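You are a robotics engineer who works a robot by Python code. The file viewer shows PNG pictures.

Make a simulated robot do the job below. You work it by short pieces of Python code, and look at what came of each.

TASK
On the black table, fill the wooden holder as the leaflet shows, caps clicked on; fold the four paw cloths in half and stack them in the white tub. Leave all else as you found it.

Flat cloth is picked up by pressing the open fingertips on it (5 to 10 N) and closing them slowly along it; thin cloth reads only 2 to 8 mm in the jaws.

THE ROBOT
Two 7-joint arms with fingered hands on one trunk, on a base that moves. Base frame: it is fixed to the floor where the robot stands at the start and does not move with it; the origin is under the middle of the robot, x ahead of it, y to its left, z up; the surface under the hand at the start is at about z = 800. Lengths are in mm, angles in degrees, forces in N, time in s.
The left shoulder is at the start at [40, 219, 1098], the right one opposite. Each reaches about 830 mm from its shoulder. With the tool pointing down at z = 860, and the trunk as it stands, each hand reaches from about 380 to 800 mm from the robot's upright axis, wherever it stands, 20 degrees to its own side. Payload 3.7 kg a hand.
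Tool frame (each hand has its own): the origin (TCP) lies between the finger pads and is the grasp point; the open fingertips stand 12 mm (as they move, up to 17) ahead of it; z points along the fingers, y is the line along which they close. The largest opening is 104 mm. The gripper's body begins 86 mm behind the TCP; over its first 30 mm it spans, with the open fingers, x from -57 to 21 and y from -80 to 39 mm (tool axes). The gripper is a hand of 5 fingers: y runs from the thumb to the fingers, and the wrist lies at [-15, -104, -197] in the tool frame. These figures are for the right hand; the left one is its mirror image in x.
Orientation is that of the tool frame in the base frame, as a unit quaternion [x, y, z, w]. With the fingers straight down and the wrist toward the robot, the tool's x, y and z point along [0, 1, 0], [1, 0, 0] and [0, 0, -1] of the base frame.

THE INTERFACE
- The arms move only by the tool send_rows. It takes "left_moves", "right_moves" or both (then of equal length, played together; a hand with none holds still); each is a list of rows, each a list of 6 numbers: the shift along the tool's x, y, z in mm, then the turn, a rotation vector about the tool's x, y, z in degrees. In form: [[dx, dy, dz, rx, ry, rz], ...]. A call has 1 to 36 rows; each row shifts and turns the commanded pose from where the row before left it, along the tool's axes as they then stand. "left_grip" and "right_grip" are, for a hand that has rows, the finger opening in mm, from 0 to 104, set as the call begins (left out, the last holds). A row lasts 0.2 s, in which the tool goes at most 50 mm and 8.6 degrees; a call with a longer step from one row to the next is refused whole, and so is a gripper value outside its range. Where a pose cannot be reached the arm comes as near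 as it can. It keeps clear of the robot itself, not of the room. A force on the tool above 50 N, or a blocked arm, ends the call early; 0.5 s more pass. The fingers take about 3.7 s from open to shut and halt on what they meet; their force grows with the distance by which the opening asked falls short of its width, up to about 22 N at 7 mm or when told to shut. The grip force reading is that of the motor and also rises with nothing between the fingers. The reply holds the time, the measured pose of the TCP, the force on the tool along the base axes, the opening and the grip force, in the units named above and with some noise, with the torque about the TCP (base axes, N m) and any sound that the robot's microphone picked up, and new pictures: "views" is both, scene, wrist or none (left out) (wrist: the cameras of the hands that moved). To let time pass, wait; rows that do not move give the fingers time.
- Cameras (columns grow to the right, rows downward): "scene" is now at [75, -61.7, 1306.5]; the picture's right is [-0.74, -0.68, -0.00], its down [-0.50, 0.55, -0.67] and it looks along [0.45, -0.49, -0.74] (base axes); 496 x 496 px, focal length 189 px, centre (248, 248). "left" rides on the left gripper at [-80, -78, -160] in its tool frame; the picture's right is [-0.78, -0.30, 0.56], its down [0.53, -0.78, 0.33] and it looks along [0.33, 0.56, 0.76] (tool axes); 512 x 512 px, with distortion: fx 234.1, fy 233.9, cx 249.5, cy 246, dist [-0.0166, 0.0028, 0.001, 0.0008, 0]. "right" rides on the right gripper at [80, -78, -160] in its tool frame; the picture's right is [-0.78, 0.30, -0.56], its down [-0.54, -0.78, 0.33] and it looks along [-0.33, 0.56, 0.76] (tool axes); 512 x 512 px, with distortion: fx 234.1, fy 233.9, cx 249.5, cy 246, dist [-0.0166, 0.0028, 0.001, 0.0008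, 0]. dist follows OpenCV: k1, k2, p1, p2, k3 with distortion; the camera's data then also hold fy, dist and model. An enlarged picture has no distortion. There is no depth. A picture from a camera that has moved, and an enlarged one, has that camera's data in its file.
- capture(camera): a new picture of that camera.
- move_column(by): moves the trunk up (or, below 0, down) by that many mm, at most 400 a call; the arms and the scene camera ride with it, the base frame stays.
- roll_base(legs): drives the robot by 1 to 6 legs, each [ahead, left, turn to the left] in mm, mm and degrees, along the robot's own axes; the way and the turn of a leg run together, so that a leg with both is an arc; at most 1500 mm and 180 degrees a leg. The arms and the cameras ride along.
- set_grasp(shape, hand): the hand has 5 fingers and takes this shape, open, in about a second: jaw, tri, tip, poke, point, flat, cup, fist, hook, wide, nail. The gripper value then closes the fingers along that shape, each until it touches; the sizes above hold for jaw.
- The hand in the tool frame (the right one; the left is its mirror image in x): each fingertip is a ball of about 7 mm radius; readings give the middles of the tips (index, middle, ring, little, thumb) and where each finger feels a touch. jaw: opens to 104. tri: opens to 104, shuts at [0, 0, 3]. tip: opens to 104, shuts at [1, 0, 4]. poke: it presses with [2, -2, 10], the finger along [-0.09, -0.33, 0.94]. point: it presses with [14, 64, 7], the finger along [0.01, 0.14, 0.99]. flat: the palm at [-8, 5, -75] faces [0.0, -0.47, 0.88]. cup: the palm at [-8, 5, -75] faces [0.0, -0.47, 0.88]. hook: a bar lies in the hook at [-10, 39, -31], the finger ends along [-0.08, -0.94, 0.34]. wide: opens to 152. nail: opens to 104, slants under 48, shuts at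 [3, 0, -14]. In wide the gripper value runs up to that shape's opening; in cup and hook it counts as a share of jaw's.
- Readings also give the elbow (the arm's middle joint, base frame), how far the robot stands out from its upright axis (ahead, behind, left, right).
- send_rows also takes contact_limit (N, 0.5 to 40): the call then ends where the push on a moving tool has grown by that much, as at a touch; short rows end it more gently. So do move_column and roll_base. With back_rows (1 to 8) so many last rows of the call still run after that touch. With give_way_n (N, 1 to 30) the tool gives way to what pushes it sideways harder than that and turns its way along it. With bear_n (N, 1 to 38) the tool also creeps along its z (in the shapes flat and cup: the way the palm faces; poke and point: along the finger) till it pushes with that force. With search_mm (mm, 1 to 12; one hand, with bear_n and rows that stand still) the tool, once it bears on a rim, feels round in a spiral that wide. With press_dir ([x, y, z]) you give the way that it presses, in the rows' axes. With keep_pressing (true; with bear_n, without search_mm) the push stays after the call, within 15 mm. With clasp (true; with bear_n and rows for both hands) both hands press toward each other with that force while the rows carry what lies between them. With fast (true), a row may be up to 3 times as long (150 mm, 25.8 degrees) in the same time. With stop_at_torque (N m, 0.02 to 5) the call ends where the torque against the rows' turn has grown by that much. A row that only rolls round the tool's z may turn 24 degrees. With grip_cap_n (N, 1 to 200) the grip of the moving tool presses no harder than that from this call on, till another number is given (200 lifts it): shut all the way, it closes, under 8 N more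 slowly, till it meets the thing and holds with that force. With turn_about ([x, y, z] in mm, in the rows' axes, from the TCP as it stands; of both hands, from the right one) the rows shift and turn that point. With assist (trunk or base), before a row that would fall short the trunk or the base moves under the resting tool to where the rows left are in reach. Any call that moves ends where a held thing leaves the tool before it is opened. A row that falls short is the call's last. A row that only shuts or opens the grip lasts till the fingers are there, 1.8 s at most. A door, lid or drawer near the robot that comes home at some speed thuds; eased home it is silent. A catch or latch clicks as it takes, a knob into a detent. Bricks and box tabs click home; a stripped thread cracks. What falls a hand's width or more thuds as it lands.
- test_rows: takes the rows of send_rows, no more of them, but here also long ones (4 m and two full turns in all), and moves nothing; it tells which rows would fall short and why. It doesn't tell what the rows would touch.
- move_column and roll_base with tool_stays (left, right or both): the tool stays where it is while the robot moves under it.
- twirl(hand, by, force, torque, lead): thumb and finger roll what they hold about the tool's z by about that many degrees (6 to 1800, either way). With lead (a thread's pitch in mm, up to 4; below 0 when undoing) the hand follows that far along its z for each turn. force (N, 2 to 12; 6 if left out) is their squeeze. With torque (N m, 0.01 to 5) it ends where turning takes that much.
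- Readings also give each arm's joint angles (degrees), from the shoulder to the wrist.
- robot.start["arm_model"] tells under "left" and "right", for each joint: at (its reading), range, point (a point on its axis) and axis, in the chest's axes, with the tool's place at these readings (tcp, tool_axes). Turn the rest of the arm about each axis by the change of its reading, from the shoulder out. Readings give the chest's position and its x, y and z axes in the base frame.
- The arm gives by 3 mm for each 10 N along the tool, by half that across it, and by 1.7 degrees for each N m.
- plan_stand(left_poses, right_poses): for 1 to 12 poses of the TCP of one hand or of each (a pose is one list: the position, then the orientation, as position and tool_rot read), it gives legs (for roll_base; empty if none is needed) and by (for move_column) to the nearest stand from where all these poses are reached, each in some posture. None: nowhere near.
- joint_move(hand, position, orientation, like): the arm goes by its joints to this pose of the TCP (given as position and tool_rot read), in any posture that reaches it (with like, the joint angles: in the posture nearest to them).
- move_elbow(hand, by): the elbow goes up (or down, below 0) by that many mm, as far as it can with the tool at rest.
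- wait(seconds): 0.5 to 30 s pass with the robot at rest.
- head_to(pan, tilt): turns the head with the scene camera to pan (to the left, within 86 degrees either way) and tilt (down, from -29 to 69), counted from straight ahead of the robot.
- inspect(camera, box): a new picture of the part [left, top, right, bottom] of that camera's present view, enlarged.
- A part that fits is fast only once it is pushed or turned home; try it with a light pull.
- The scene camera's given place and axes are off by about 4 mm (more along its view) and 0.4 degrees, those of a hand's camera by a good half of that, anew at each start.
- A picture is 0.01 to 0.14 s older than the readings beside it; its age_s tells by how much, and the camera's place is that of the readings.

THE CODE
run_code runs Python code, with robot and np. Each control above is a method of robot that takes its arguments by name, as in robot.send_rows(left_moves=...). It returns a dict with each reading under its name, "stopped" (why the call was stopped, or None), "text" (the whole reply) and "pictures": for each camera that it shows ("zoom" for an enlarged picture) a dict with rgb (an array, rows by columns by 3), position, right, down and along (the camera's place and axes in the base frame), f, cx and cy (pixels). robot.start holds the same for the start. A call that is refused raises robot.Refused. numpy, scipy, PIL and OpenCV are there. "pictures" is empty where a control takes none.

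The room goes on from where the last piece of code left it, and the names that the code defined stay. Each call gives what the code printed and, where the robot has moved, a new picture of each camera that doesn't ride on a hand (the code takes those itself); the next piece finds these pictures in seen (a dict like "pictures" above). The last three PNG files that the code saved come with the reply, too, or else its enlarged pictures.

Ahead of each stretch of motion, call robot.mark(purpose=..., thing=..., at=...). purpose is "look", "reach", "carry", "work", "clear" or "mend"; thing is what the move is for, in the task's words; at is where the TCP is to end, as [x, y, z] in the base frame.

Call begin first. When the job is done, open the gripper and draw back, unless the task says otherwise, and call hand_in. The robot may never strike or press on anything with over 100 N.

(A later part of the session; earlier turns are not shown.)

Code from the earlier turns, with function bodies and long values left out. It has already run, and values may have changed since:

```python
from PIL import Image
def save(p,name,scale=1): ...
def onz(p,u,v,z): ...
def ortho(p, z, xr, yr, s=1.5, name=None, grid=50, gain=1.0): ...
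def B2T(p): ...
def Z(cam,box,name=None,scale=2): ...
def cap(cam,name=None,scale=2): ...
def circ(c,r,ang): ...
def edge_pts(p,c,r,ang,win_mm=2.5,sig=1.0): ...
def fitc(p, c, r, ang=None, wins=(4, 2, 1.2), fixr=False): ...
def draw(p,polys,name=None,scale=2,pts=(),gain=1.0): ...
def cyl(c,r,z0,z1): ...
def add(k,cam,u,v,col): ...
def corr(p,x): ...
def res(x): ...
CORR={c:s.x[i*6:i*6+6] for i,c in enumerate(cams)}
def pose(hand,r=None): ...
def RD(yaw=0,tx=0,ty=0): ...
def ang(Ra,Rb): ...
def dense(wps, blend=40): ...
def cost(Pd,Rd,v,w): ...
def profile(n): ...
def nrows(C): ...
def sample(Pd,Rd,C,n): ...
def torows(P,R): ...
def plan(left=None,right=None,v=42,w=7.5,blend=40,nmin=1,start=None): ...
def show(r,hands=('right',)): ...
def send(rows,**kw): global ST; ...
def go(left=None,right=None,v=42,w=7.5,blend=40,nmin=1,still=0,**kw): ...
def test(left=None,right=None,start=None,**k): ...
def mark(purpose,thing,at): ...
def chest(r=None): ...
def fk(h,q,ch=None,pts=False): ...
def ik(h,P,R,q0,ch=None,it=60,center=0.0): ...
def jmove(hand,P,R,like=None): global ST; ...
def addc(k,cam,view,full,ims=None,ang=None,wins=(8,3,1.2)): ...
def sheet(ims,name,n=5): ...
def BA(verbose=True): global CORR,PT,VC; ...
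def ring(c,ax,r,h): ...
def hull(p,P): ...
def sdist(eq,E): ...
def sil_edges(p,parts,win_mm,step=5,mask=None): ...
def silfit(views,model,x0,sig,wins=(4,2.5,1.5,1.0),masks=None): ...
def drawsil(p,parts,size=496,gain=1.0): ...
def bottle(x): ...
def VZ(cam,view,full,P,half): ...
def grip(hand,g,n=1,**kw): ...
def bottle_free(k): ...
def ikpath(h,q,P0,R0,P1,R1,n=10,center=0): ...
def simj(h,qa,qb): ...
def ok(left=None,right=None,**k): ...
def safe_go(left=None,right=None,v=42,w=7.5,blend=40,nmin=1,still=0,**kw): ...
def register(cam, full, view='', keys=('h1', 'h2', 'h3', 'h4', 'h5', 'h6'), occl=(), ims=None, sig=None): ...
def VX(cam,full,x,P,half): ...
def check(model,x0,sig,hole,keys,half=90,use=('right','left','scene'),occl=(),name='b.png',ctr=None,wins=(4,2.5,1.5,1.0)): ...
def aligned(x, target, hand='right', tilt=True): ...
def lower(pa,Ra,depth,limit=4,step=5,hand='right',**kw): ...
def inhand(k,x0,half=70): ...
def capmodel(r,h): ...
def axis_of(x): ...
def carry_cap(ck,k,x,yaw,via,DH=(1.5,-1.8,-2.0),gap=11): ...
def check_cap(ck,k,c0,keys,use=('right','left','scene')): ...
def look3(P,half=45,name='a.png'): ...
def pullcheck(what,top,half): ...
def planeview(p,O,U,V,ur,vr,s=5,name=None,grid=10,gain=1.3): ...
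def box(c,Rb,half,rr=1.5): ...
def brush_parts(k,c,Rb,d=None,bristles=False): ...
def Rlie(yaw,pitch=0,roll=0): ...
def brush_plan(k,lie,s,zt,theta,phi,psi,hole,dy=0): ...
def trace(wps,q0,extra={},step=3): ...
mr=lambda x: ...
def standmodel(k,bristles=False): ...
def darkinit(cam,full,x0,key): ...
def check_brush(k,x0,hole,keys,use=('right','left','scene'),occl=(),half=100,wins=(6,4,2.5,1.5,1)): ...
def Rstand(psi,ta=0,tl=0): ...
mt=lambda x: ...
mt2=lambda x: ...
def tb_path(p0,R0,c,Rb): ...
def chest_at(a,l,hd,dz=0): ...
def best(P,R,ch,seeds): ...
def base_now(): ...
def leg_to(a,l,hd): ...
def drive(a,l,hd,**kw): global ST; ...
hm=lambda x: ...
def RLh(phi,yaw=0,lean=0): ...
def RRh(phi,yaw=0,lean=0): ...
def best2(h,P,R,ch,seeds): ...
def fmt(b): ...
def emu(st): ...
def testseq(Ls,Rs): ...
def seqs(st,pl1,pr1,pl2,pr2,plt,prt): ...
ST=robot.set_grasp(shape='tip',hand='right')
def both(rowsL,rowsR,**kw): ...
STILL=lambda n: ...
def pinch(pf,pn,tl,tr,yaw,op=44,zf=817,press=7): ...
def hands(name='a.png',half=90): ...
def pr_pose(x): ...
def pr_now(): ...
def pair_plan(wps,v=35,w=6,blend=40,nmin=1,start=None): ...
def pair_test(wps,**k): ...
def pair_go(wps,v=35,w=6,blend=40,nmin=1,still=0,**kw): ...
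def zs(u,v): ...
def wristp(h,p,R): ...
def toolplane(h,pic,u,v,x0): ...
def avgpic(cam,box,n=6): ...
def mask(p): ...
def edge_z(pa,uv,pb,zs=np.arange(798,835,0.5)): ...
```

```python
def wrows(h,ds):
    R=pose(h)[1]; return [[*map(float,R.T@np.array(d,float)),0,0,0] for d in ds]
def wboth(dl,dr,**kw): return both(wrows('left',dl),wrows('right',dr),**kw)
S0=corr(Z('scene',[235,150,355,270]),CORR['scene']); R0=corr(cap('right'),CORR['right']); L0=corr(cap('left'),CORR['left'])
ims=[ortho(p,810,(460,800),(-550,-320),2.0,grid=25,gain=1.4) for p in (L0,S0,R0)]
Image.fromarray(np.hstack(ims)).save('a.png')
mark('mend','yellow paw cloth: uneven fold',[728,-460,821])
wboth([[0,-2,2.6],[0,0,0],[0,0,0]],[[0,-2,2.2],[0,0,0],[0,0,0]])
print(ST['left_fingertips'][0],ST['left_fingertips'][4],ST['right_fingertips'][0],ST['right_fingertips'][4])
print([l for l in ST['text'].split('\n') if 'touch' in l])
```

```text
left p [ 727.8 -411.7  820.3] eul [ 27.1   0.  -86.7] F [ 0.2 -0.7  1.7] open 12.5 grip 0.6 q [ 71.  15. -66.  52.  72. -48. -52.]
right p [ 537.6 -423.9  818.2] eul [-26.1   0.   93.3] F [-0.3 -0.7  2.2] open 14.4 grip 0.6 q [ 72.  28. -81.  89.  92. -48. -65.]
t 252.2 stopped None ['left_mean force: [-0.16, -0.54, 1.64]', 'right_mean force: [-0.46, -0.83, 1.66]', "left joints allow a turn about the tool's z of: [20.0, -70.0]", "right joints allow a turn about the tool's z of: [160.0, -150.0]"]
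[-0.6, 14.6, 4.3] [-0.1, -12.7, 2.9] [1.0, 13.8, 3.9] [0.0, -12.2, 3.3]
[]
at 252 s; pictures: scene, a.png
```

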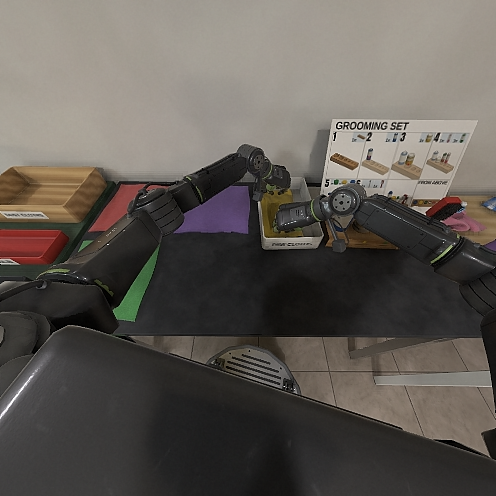

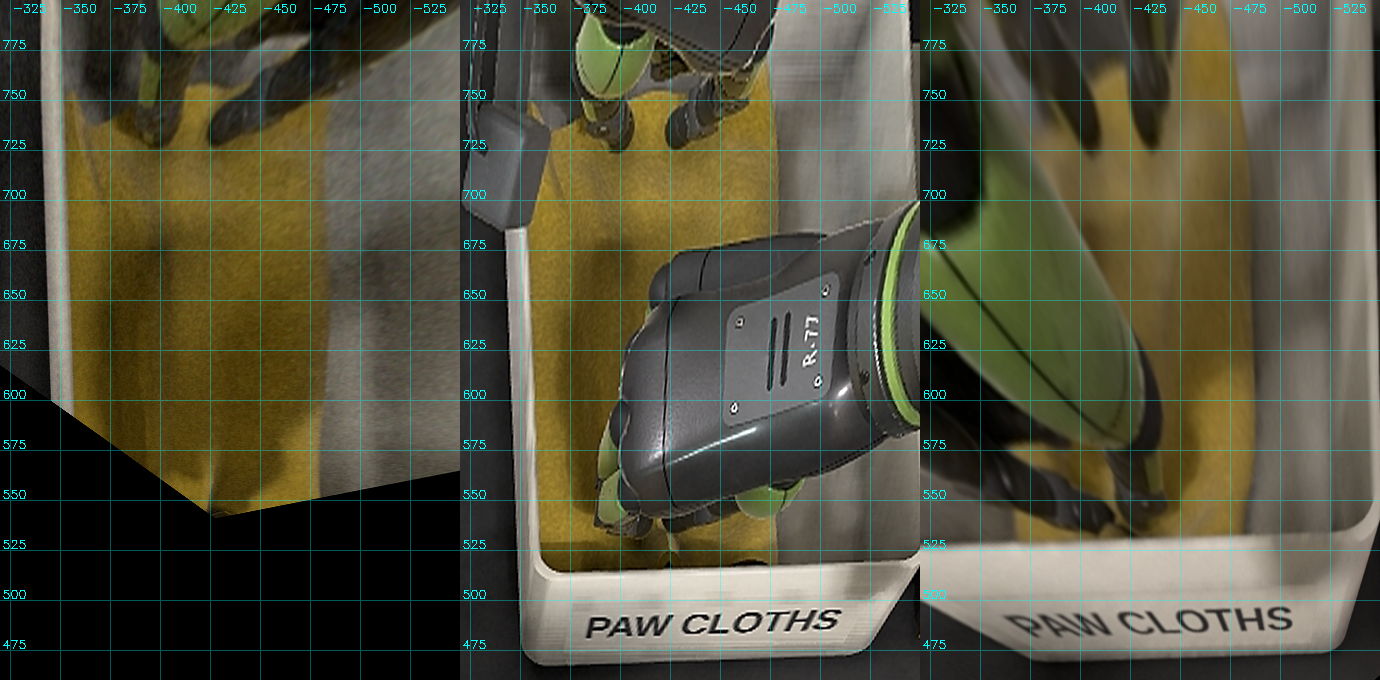

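```python
wboth([[0,-2,1.2],[0,-5,0],[0,-6,0],[0,-6,0],[0,-5,0],[0,0,0],[0,0,0]],[[0,-2,0.7],[0,-5,0],[0,-6,0],[0,-6,0],[0,-5,0],[0,0,0],[0,0,0]])
print(ST['left_fingertips'][0],ST['left_fingertips'][4],ST['right_fingertips'][0],ST['right_fingertips'][4])
def tubview(name='a.png',z=810):
    global S0,R0,L0
    S0=corr(Z('scene',[235,150,355,270]),CORR['scene']); R0=corr(cap('right'),CORR['right']); L0=corr(cap('left'),CORR['left'])
    Image.fromarray(np.hstack([ortho(p,z,(460,800),(-550,-320),2.0,grid=25,gain=1.4) for p in (L0,S0,R0)])).save(name)
tubview(); save(S0,'b.png',2); save(L0,'c.png',2)
```

```text
left p [ 727.8 -435.9  820.8] eul [ 27.    0.1 -86.7] F [-0.1  0.5  0.9] open 13.3 grip 0.2 q [ 72.  11. -66.  47.  71. -48. -52.]
right p [ 537.6 -447.8  818.4] eul [-26.1   0.   93.3] F [ 0.5 -0.5  1.4] open 14.4 grip 0.4 q [ 71.  31. -80.  88.  94. -50. -69.]
t 253.8 stopped None ['left_mean force: [0.33, 0.45, 1.01]', 'right_mean force: [0.31, -0.58, 1.55]', "left joints allow a turn about the tool's z of: [20.0, -70.0]", "right joints allow a turn about the tool's z of: [170.0, -150.0]"]
[-0.1, 13.2, 4.2] [1.9, -13.0, 3.2] [0.5, 15.3, 3.7] [0.3, -11.7, 1.5]
at 254 s; pictures: scene, a.png, b.png, c.png
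```

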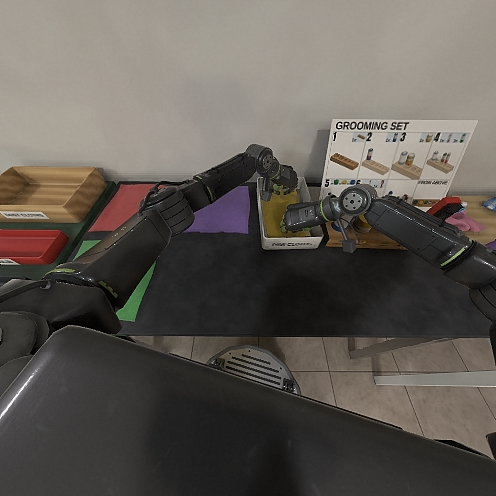

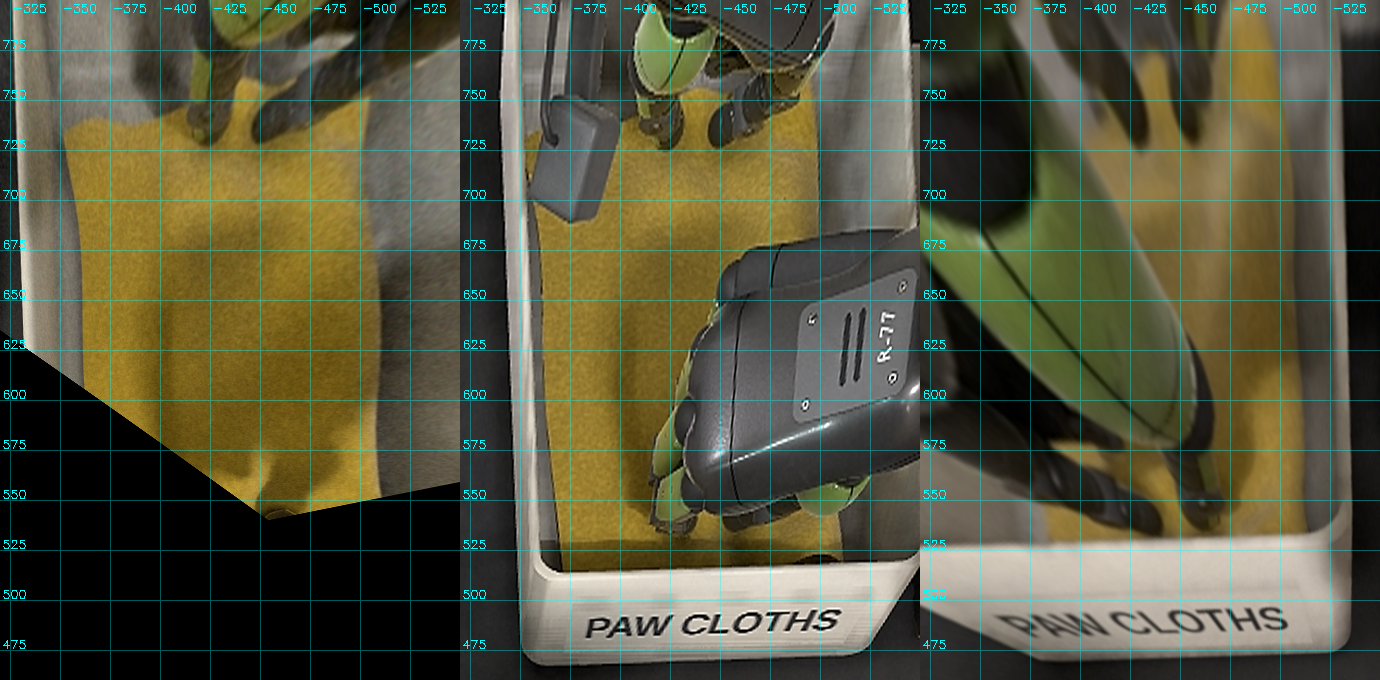

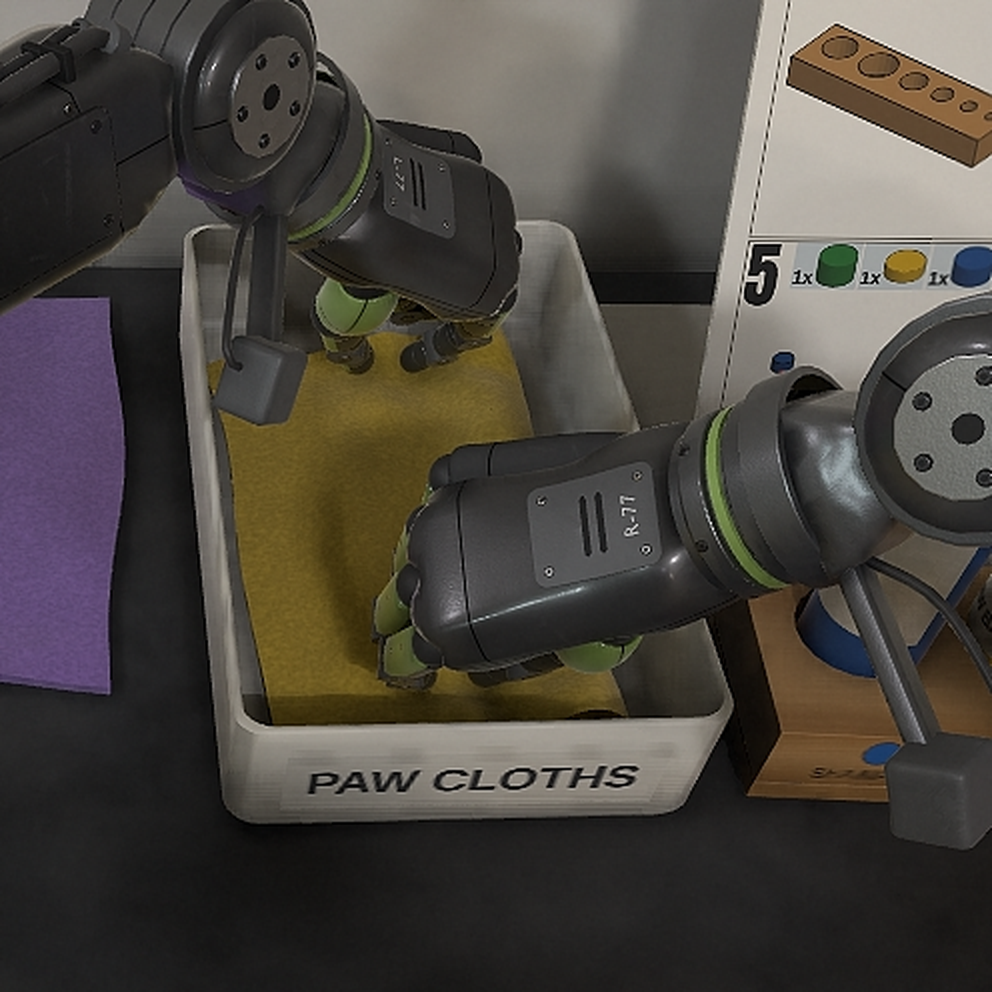

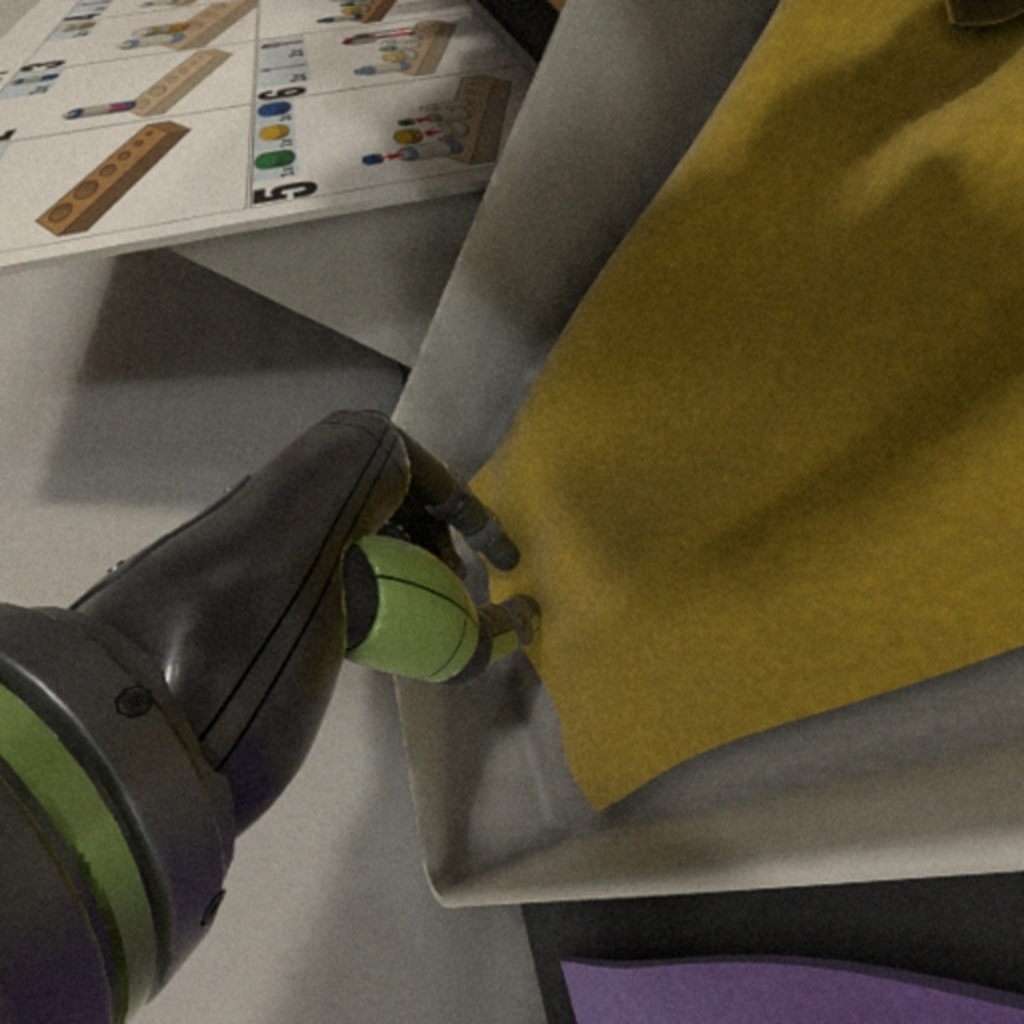

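```python
S=corr(cap('scene'),CORR['scene']); print(S['position'],ST['chest position'])
for nm,uv in [('far L',(352,481)),('far R',(483,487)),('near L',(298,641)),('near R',(470,648)),('near ridge',(390,636)),('purple nr',(497,466)),('green nr',(273,641))]:
    print(nm,onz(S,uv[0]/2,uv[1]/2,800))
ks=[k for k in globals() if not k.startswith('_') and not callable(globals()[k])]
print(ks[-120:])
```

```text
[ 132.3 -306.9 1289.8] [-70.3, -293.2, 1096.8]
far L [508.3 -72.1 800. ]
far R [ 497.5 -285.9  800. ]
near L [256.8 -61.3 800. ]
near R [ 249.6 -275.8  800. ]
near ridge [ 263.4 -174.8  800. ]
purple nr [ 541.7 -308.3  800. ]
green nr [256.6 -30.2 800. ]
['R8', 'EA', 'R9', 'CM', 'NECK', 'HOLE', 'xS', 'xL', 'Rr', 'top', 'z0', 'v1', 'v2', 'v3', 'd', 'F', 'rows', 'vS', 'vL', 'vR', 'vL1', 'vR1', 'vH', 'BR', 'LIE', 'g', 'Rp', 'Rf', 'endt', 'way1', 'top5', 'way2', 'Rb', 'Q', 'Rbt', 'c1', 'TE', 'Rt', 'hov', 'xr', 'gt', 'xa', 'xb', 'xc', 'psi', 't6', 'w2', 'yv', 'g0', 'ps', 'gT', 'PSI', 'Sf', 'C0', 'b0', 'h0', 'cb', 'hd', 'out', 'ch', 'rg', 'seeds', 'dz', 'qf', 'vP', 'vQ', 'vL_', 'p1', 'R1_', 'Rmid', 'w1', 'pm', 'pin', 'Pn', 'err', 'idx', 'et', 'bt', 'st', 'RB', 'xL3', 'xR3', 'Sc', 'zt', 'v4', 'v8', 'vl', 'im1', 'im2', 'zc', 'sl', 'sr', 'nm', 'pf', 'pl', 'Rl', 'STAND', 'PL', 'RLp', 'PR', 'RRp', 'wR', 'wL', 'Lc', 'Rc', 'pr', 'W', 'W2', 'Rr_', 'Ll_', 'w', 'zz', 'll', 'Sz', 'Sp', 'Sa', 'La', 'outs', 'lo', 'hi']
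at 254 s; pictures: none, as the robot has not moved
```

```python
mark('mend','yellow paw cloth: overhanging top layer',[712,-398,822])
send({'right_moves':wrows('right',[[0,-4,0],[0,-5,0],[0,-4,0]])})
pl,_=pose('left'); pr,_=pose('right')
safe_go(left=[([pl[0]-3,pl[1]+2,836],RLh(27,4),10),([708,-398,836],RLh(27,5),10),([710,-398,826],RLh(27,5))],
        right=[([pr[0]-1,pr[1]+2,835],RRh(26,4),10),([530,-410,835],RRh(24,5),10),([531,-410,824],RRh(24,5))],v=12,nmin=8)
tubview(z=806); save(S0,'b.png',2); save(L0,'c.png',2)
```

```text
right p [ 537.8 -460.6  818.2] eul [-26.1   0.1  93.2] F [ 0.6 -0.2  1.4] open 14.4 grip 0.4 q [ 71.  33. -79.  88.  95. -50. -71.]
t 254.7 stopped None ["right joints allow a turn about the tool's z of: [180.0, -150.0]"]
left p [ 720.6 -423.4  835. ] eul [ 26.9   0.2 -86.1] F [-0.  -0.2 -0.8] open 19.8 grip 0.1 q [ 72.  15. -66.  54.  69. -50. -47.]
right p [ 535.5 -444.7  834.7] eul [-25.3   0.   94.3] F [ 0.4 -0.8 -0.2] open 20.9 grip 0.1 q [ 73.  31. -79.  89.  95. -52. -68.]
t 255.7 stopped stopped in row 4 (right hand): the held thing left the tool; the commanded pose is now the measured one ["left joints allow a turn about the tool's z of: [30.0, -70.0]", "right joints allow a turn about the tool's z of: [180.0, -140.0]", 'stopped in row 4 (right hand): the held thing left the tool; the commanded pose is now the measured one']
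at 256 s; pictures: scene, a.png, b.png, c.png
```

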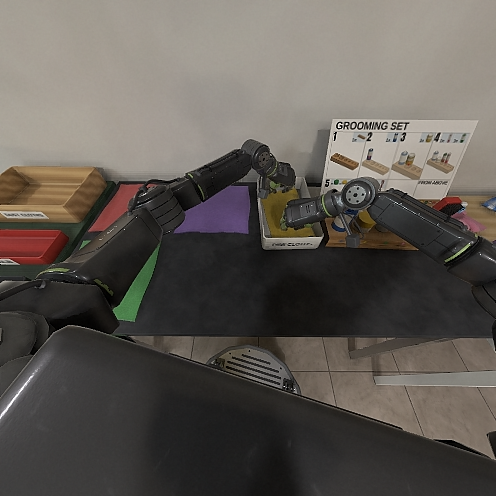

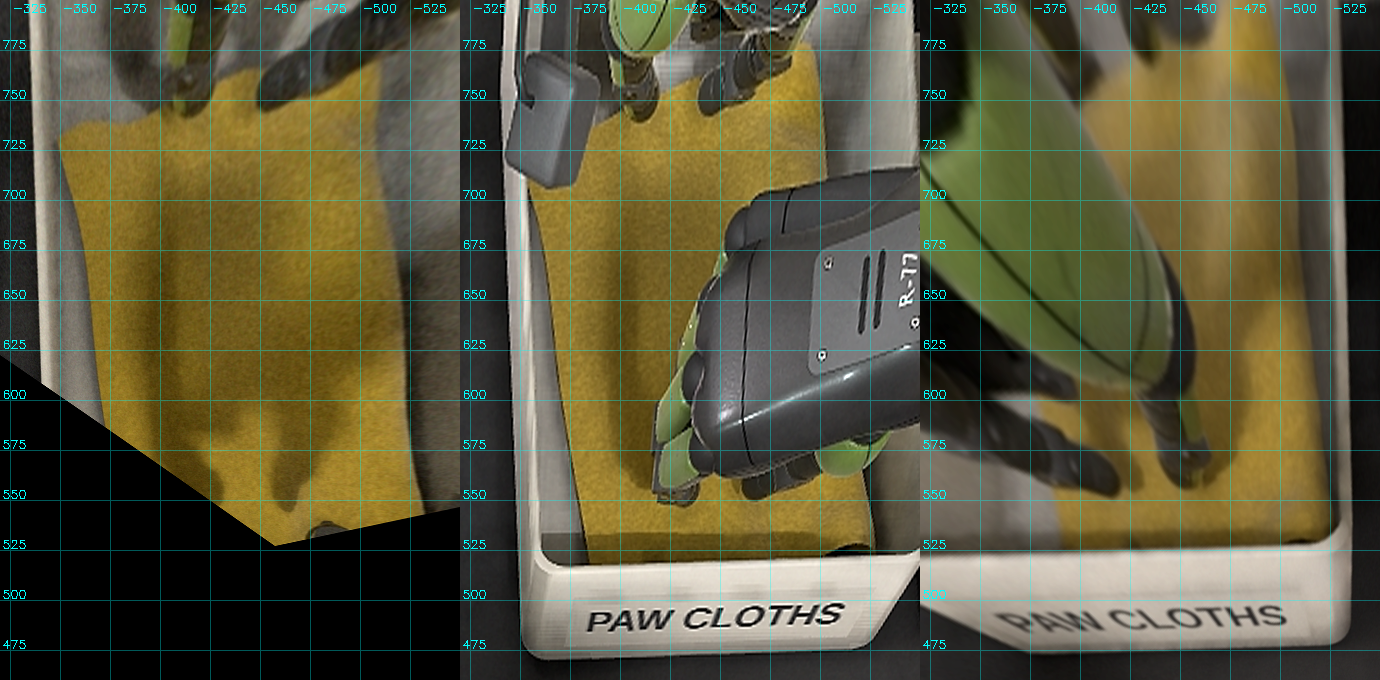

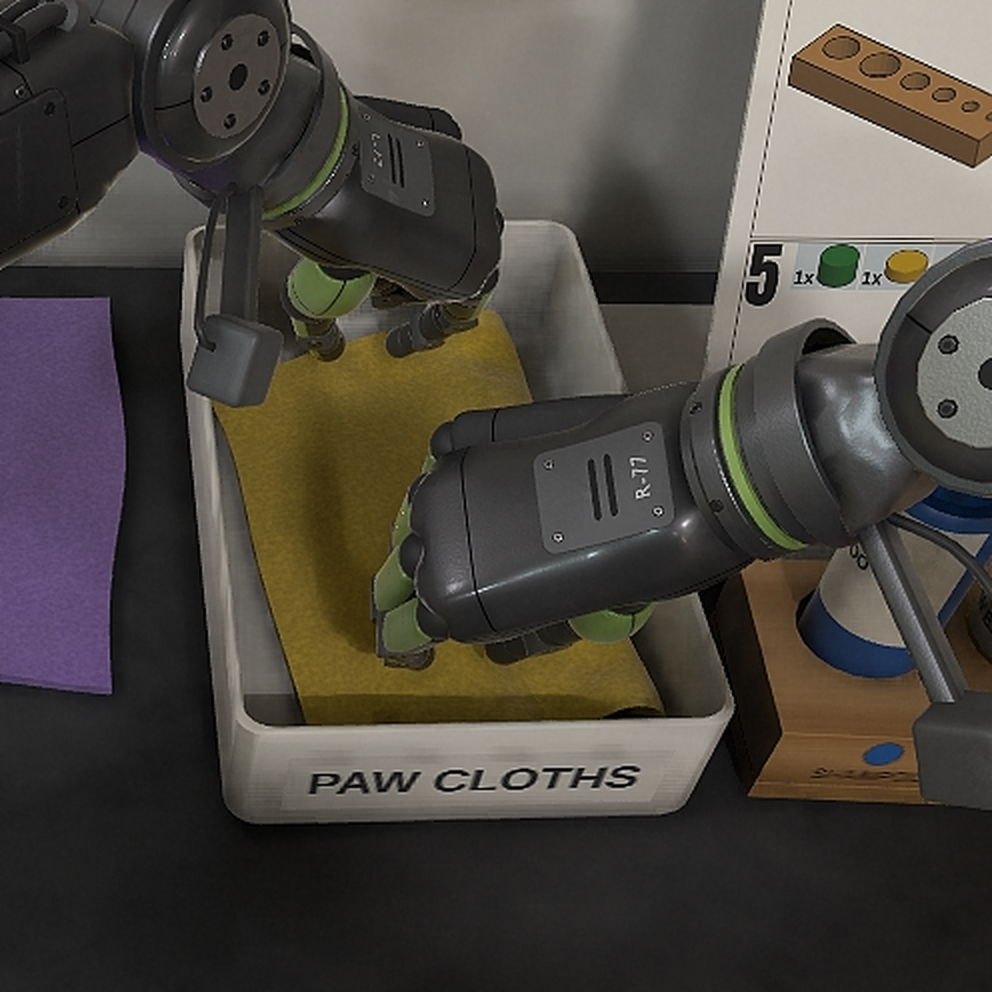

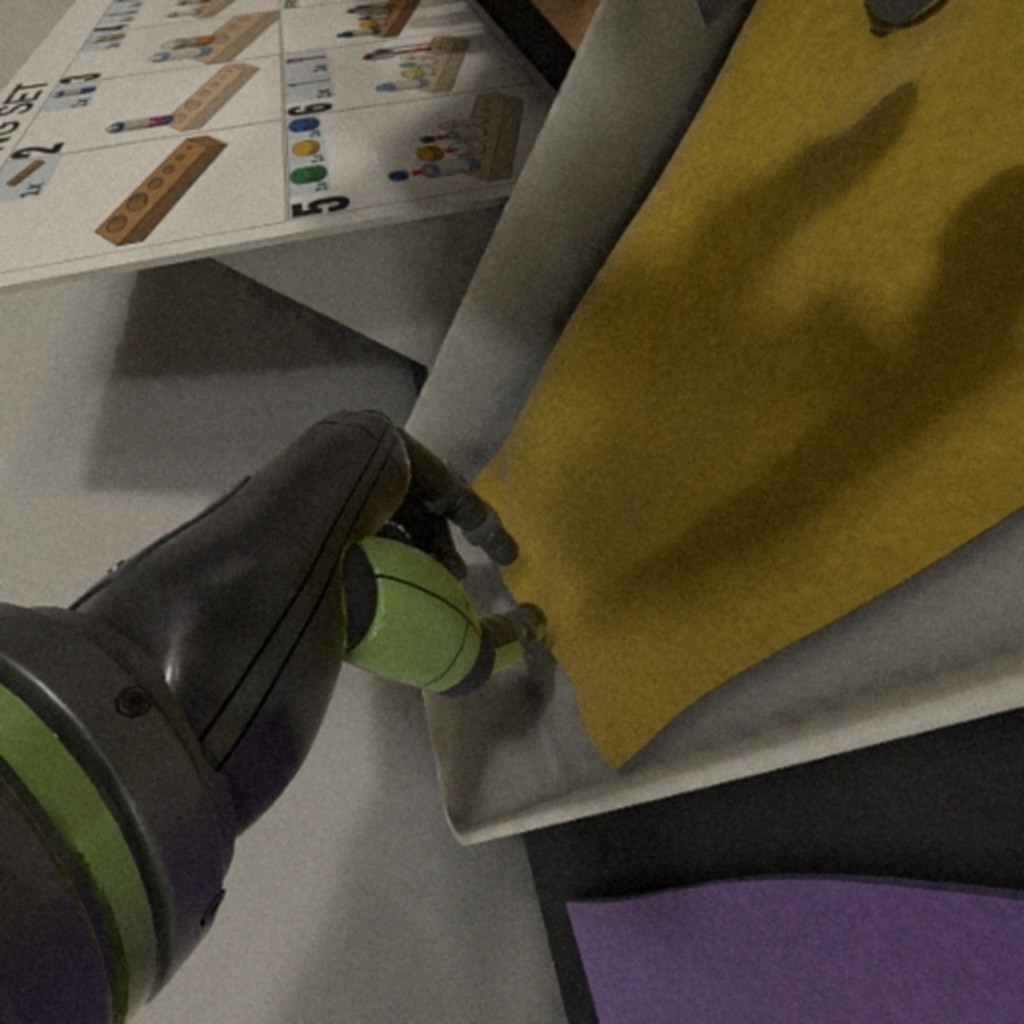

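```python
mark('mend','yellow paw cloth: overhanging top layer',[712,-399,818])
safe_go(left=[([707,-399,835],RLh(27,5),12),([708,-399,824],RLh(27,5))],
        right=[([529,-409,834],RRh(24,5),12),([530,-409,822],RRh(24,5))],v=10,nmin=6,left_grip=30,right_grip=30)
both(STILL(8),STILL(8),bear_n=6)
tubview(z=806); save(S0,'b.png',2); save(R0,'c.png',2)
```

```text
left p [ 707.4 -399.3  823.8] eul [ 26.9   0.2 -85.1] F [ 0.2  0.2 -0.5] open 30.4 grip 0.1 q [ 69.  20. -66.  63.  67. -50. -42.]
right p [ 529.6 -408.8  822.2] eul [-24.2  -0.2  94.8] F [-0.  -1.4  0. ] open 31.5 grip 0.1 q [ 72.  27. -80.  89.  92. -51. -64.]
t 257.8 stopped None ["left joints allow a turn about the tool's z of: [40.0, -60.0]", "right joints allow a turn about the tool's z of: [170.0, -140.0]"]
left p [ 711.7 -400.7  818.1] eul [ 27.1  -0.4 -85. ] F [-1.8  0.8  5.7] open 28.5 grip 0.1 q [ 68.  19. -66.  60.  67. -48. -44.]
right p [ 533.4 -408.8  816. ] eul [-24.5   0.   94.8] F [-0.3 -1.   5.8] open 31.5 grip 0.0 q [ 71.  26. -80.  87.  92. -51. -65.]
t 259.9 stopped None ['left_mean force: [-0.79, 0.68, 3.16]', 'right_mean force: [-0.96, -1.05, 3.45]', "left joints allow a turn about the tool's z of: [40.0, -60.0]", "right joints allow a turn about the tool's z of: [160.0, -140.0]"]
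at 260 s; pictures: scene, a.png, b.png, c.png
```

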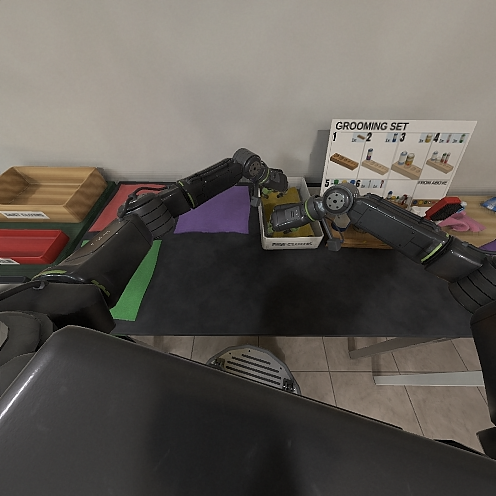

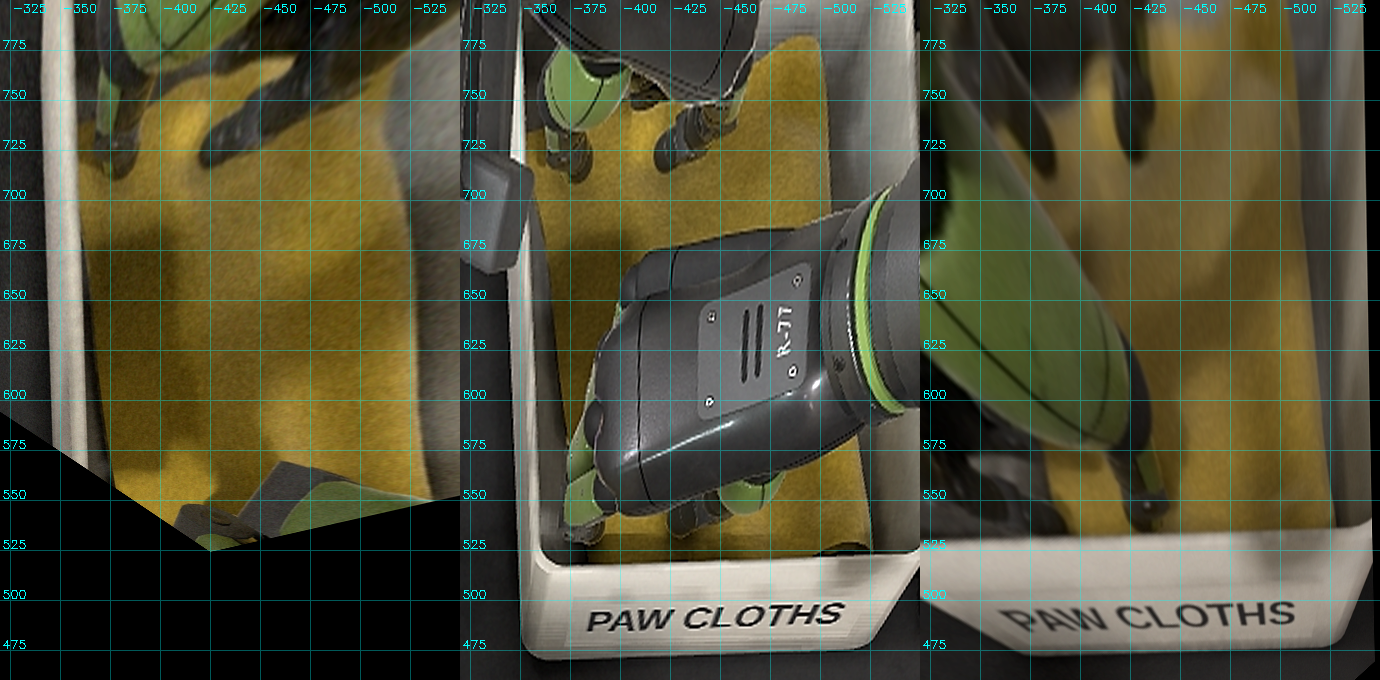

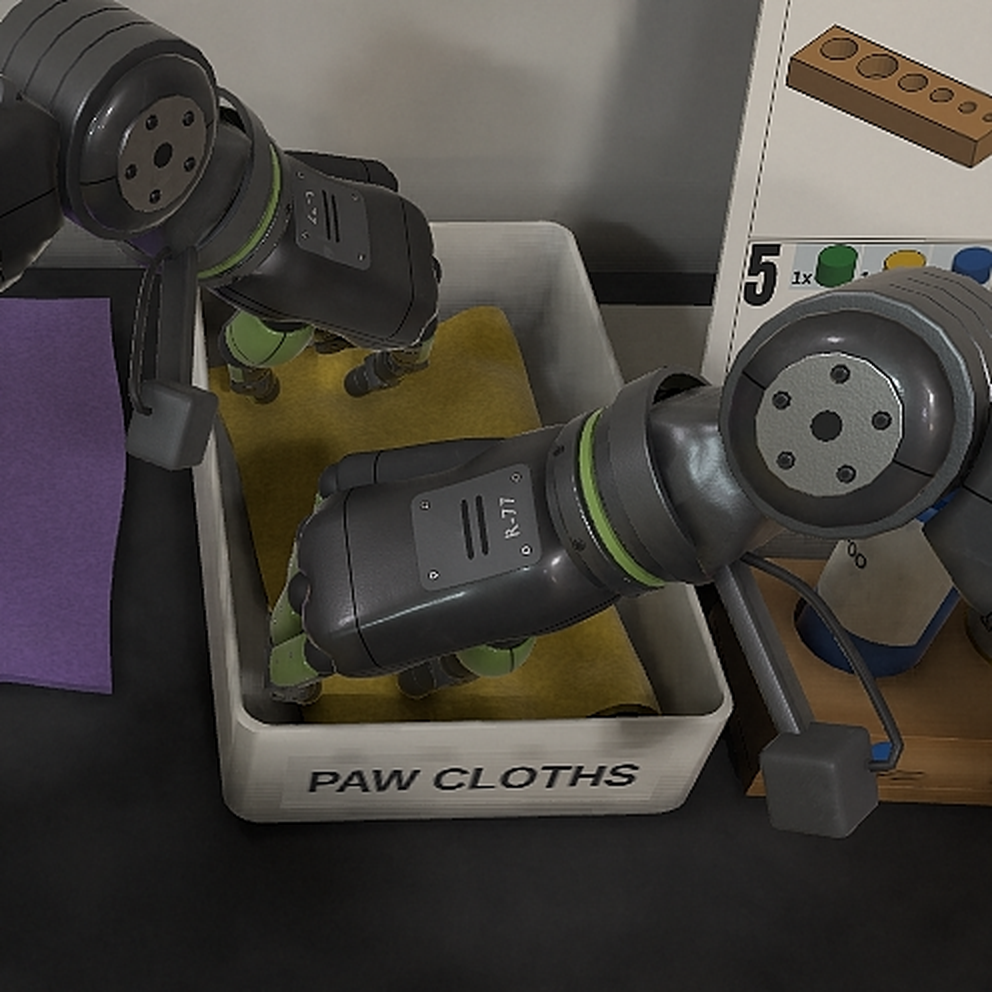

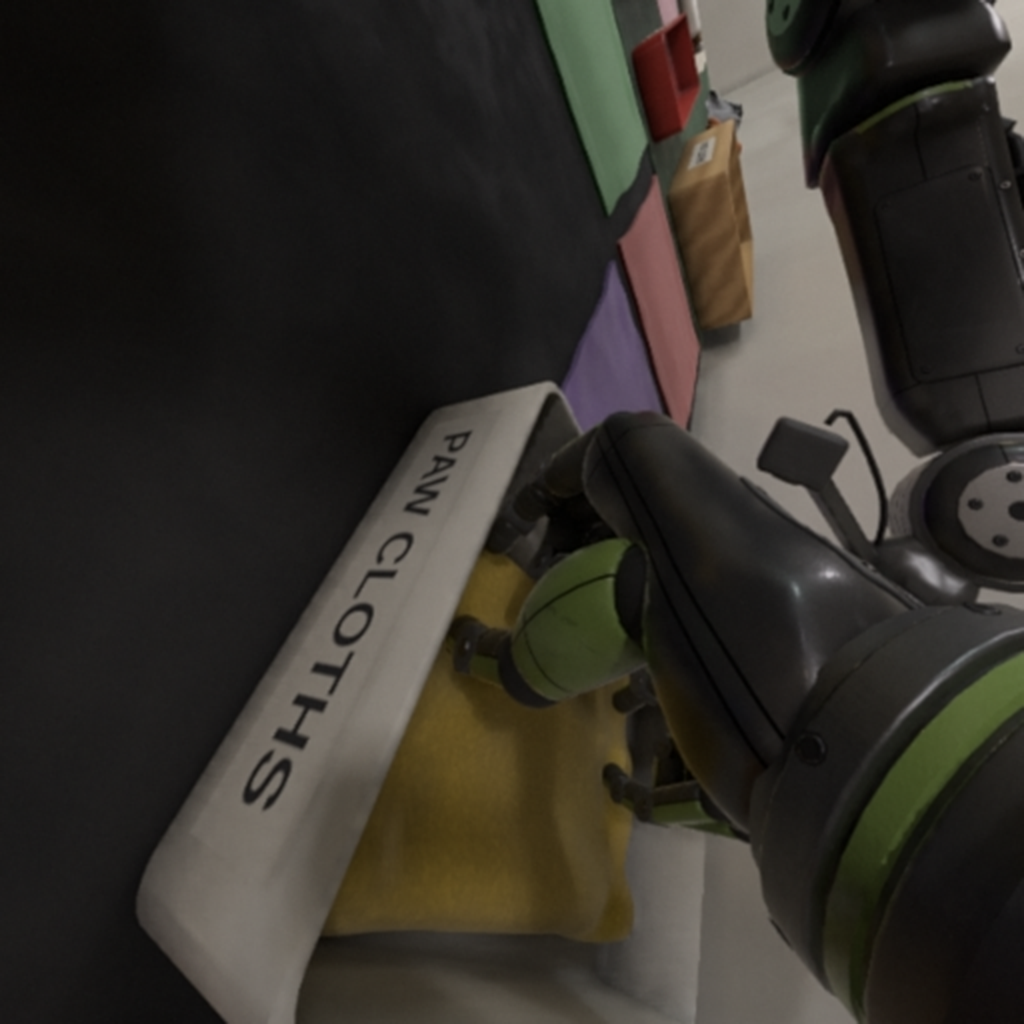

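```python
both(STILL(8),STILL(8),left_grip=0,right_grip=0,bear_n=6,grip_cap_n=14)
print(ST['left_fingertips'][0],ST['left_fingertips'][4],ST['right_fingertips'][0],ST['right_fingertips'][4])
tubview(z=806); save(S0,'b.png',2); save(L0,'c.png',2)
```

```text
left p [ 711.6 -401.5  819.5] eul [ 27.2  -0.3 -85. ] F [-1.  -0.8  6.7] open 0.0 grip 13.8 q [ 68.  19. -66.  61.  67. -49. -44.]
right p [ 535.1 -408.4  812. ] eul [-24.3  -0.2  94.8] F [ 0.4 -0.5  2.9] open 0.0 grip 14.2 q [ 71.  26. -80.  86.  92. -50. -66.]
t 263.5 stopped None ['left_mean force: [-1.02, -0.68, 6.42]', 'right_mean force: [0.38, -0.48, 3.55]', "left joints allow a turn about the tool's z of: [40.0, -60.0]", "right joints allow a turn about the tool's z of: [160.0, -140.0]"]
[-1.2, 6.6, 5.1] [1.2, -10.3, 3.6] [1.8, -5.9, 0.9] [-7.6, -0.3, 1.1]
at 264 s; pictures: scene, a.png, b.png, c.png
```

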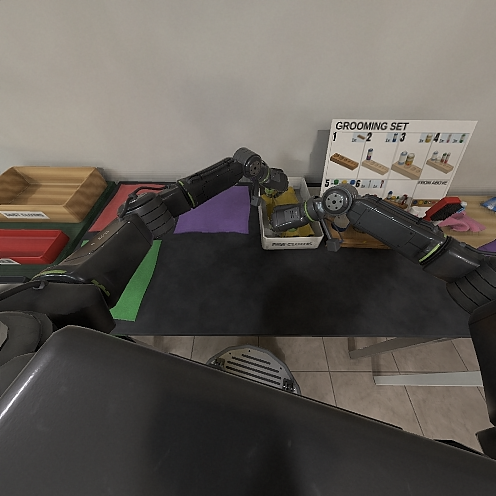

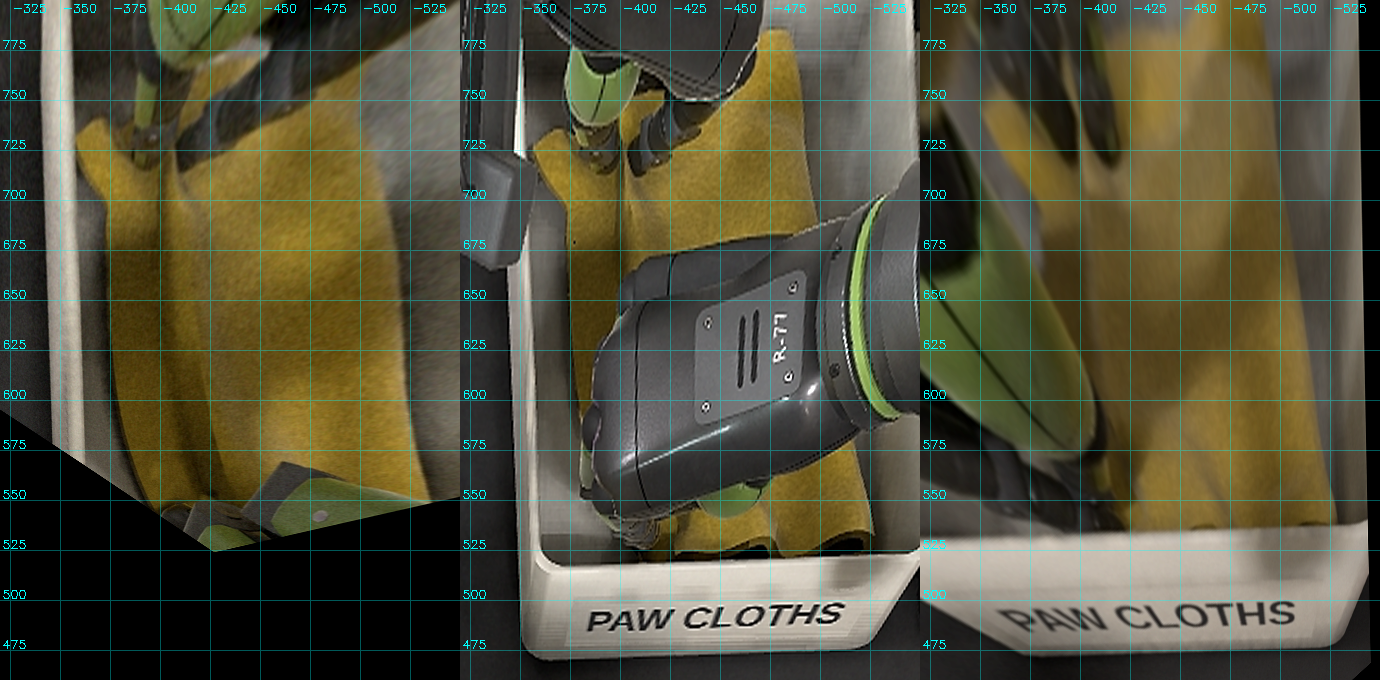

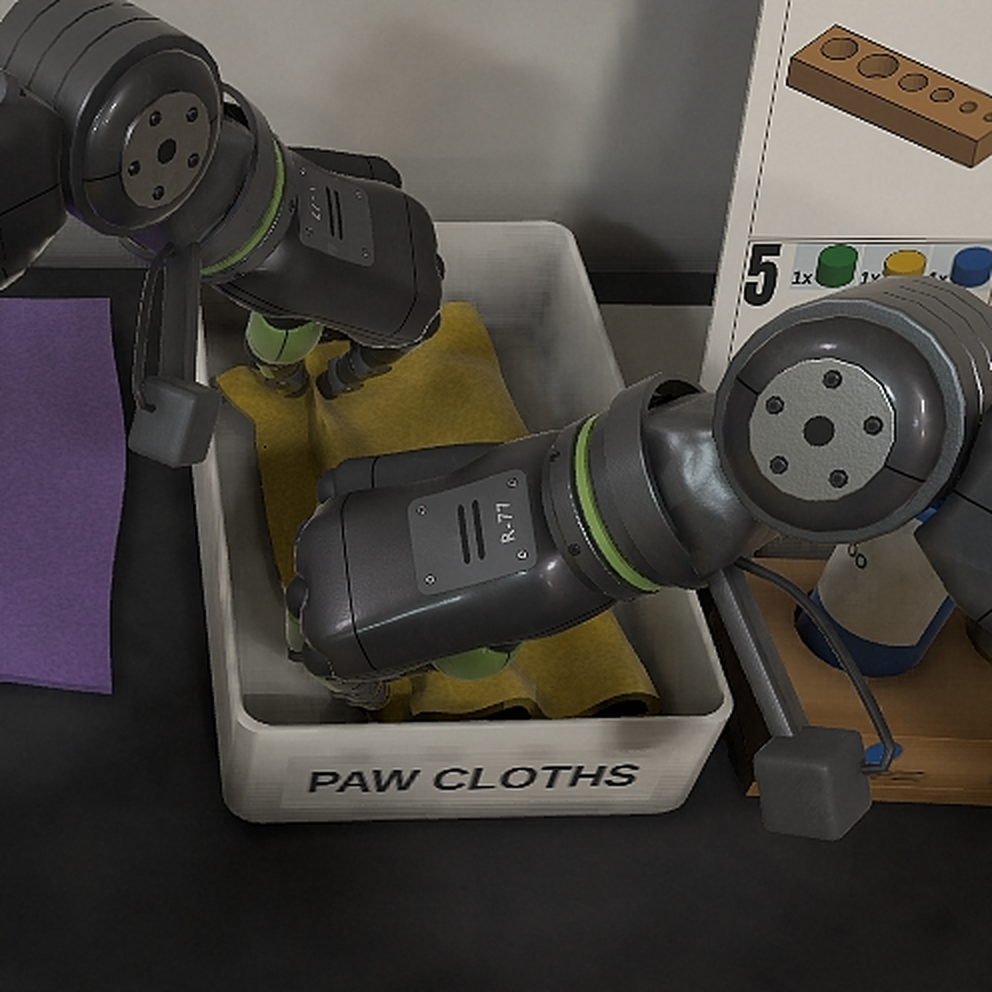

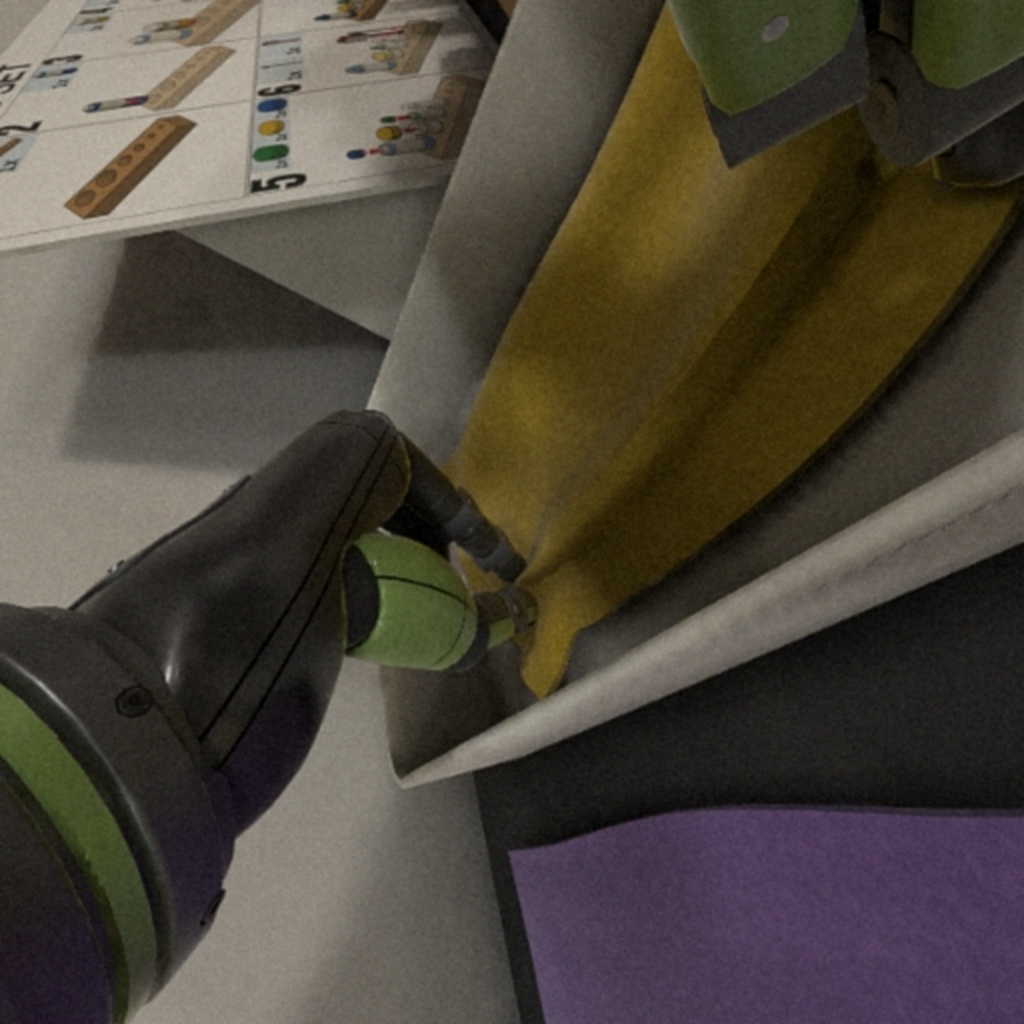

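```python
Z('scene',[266,222,322,246],'a.png'); Z('right',[210,240,300,330],'b.png'); Z('left',[400,20,512,132],'c.png')
```

```text
at 266 s; pictures: a.png, b.png, c.png
```

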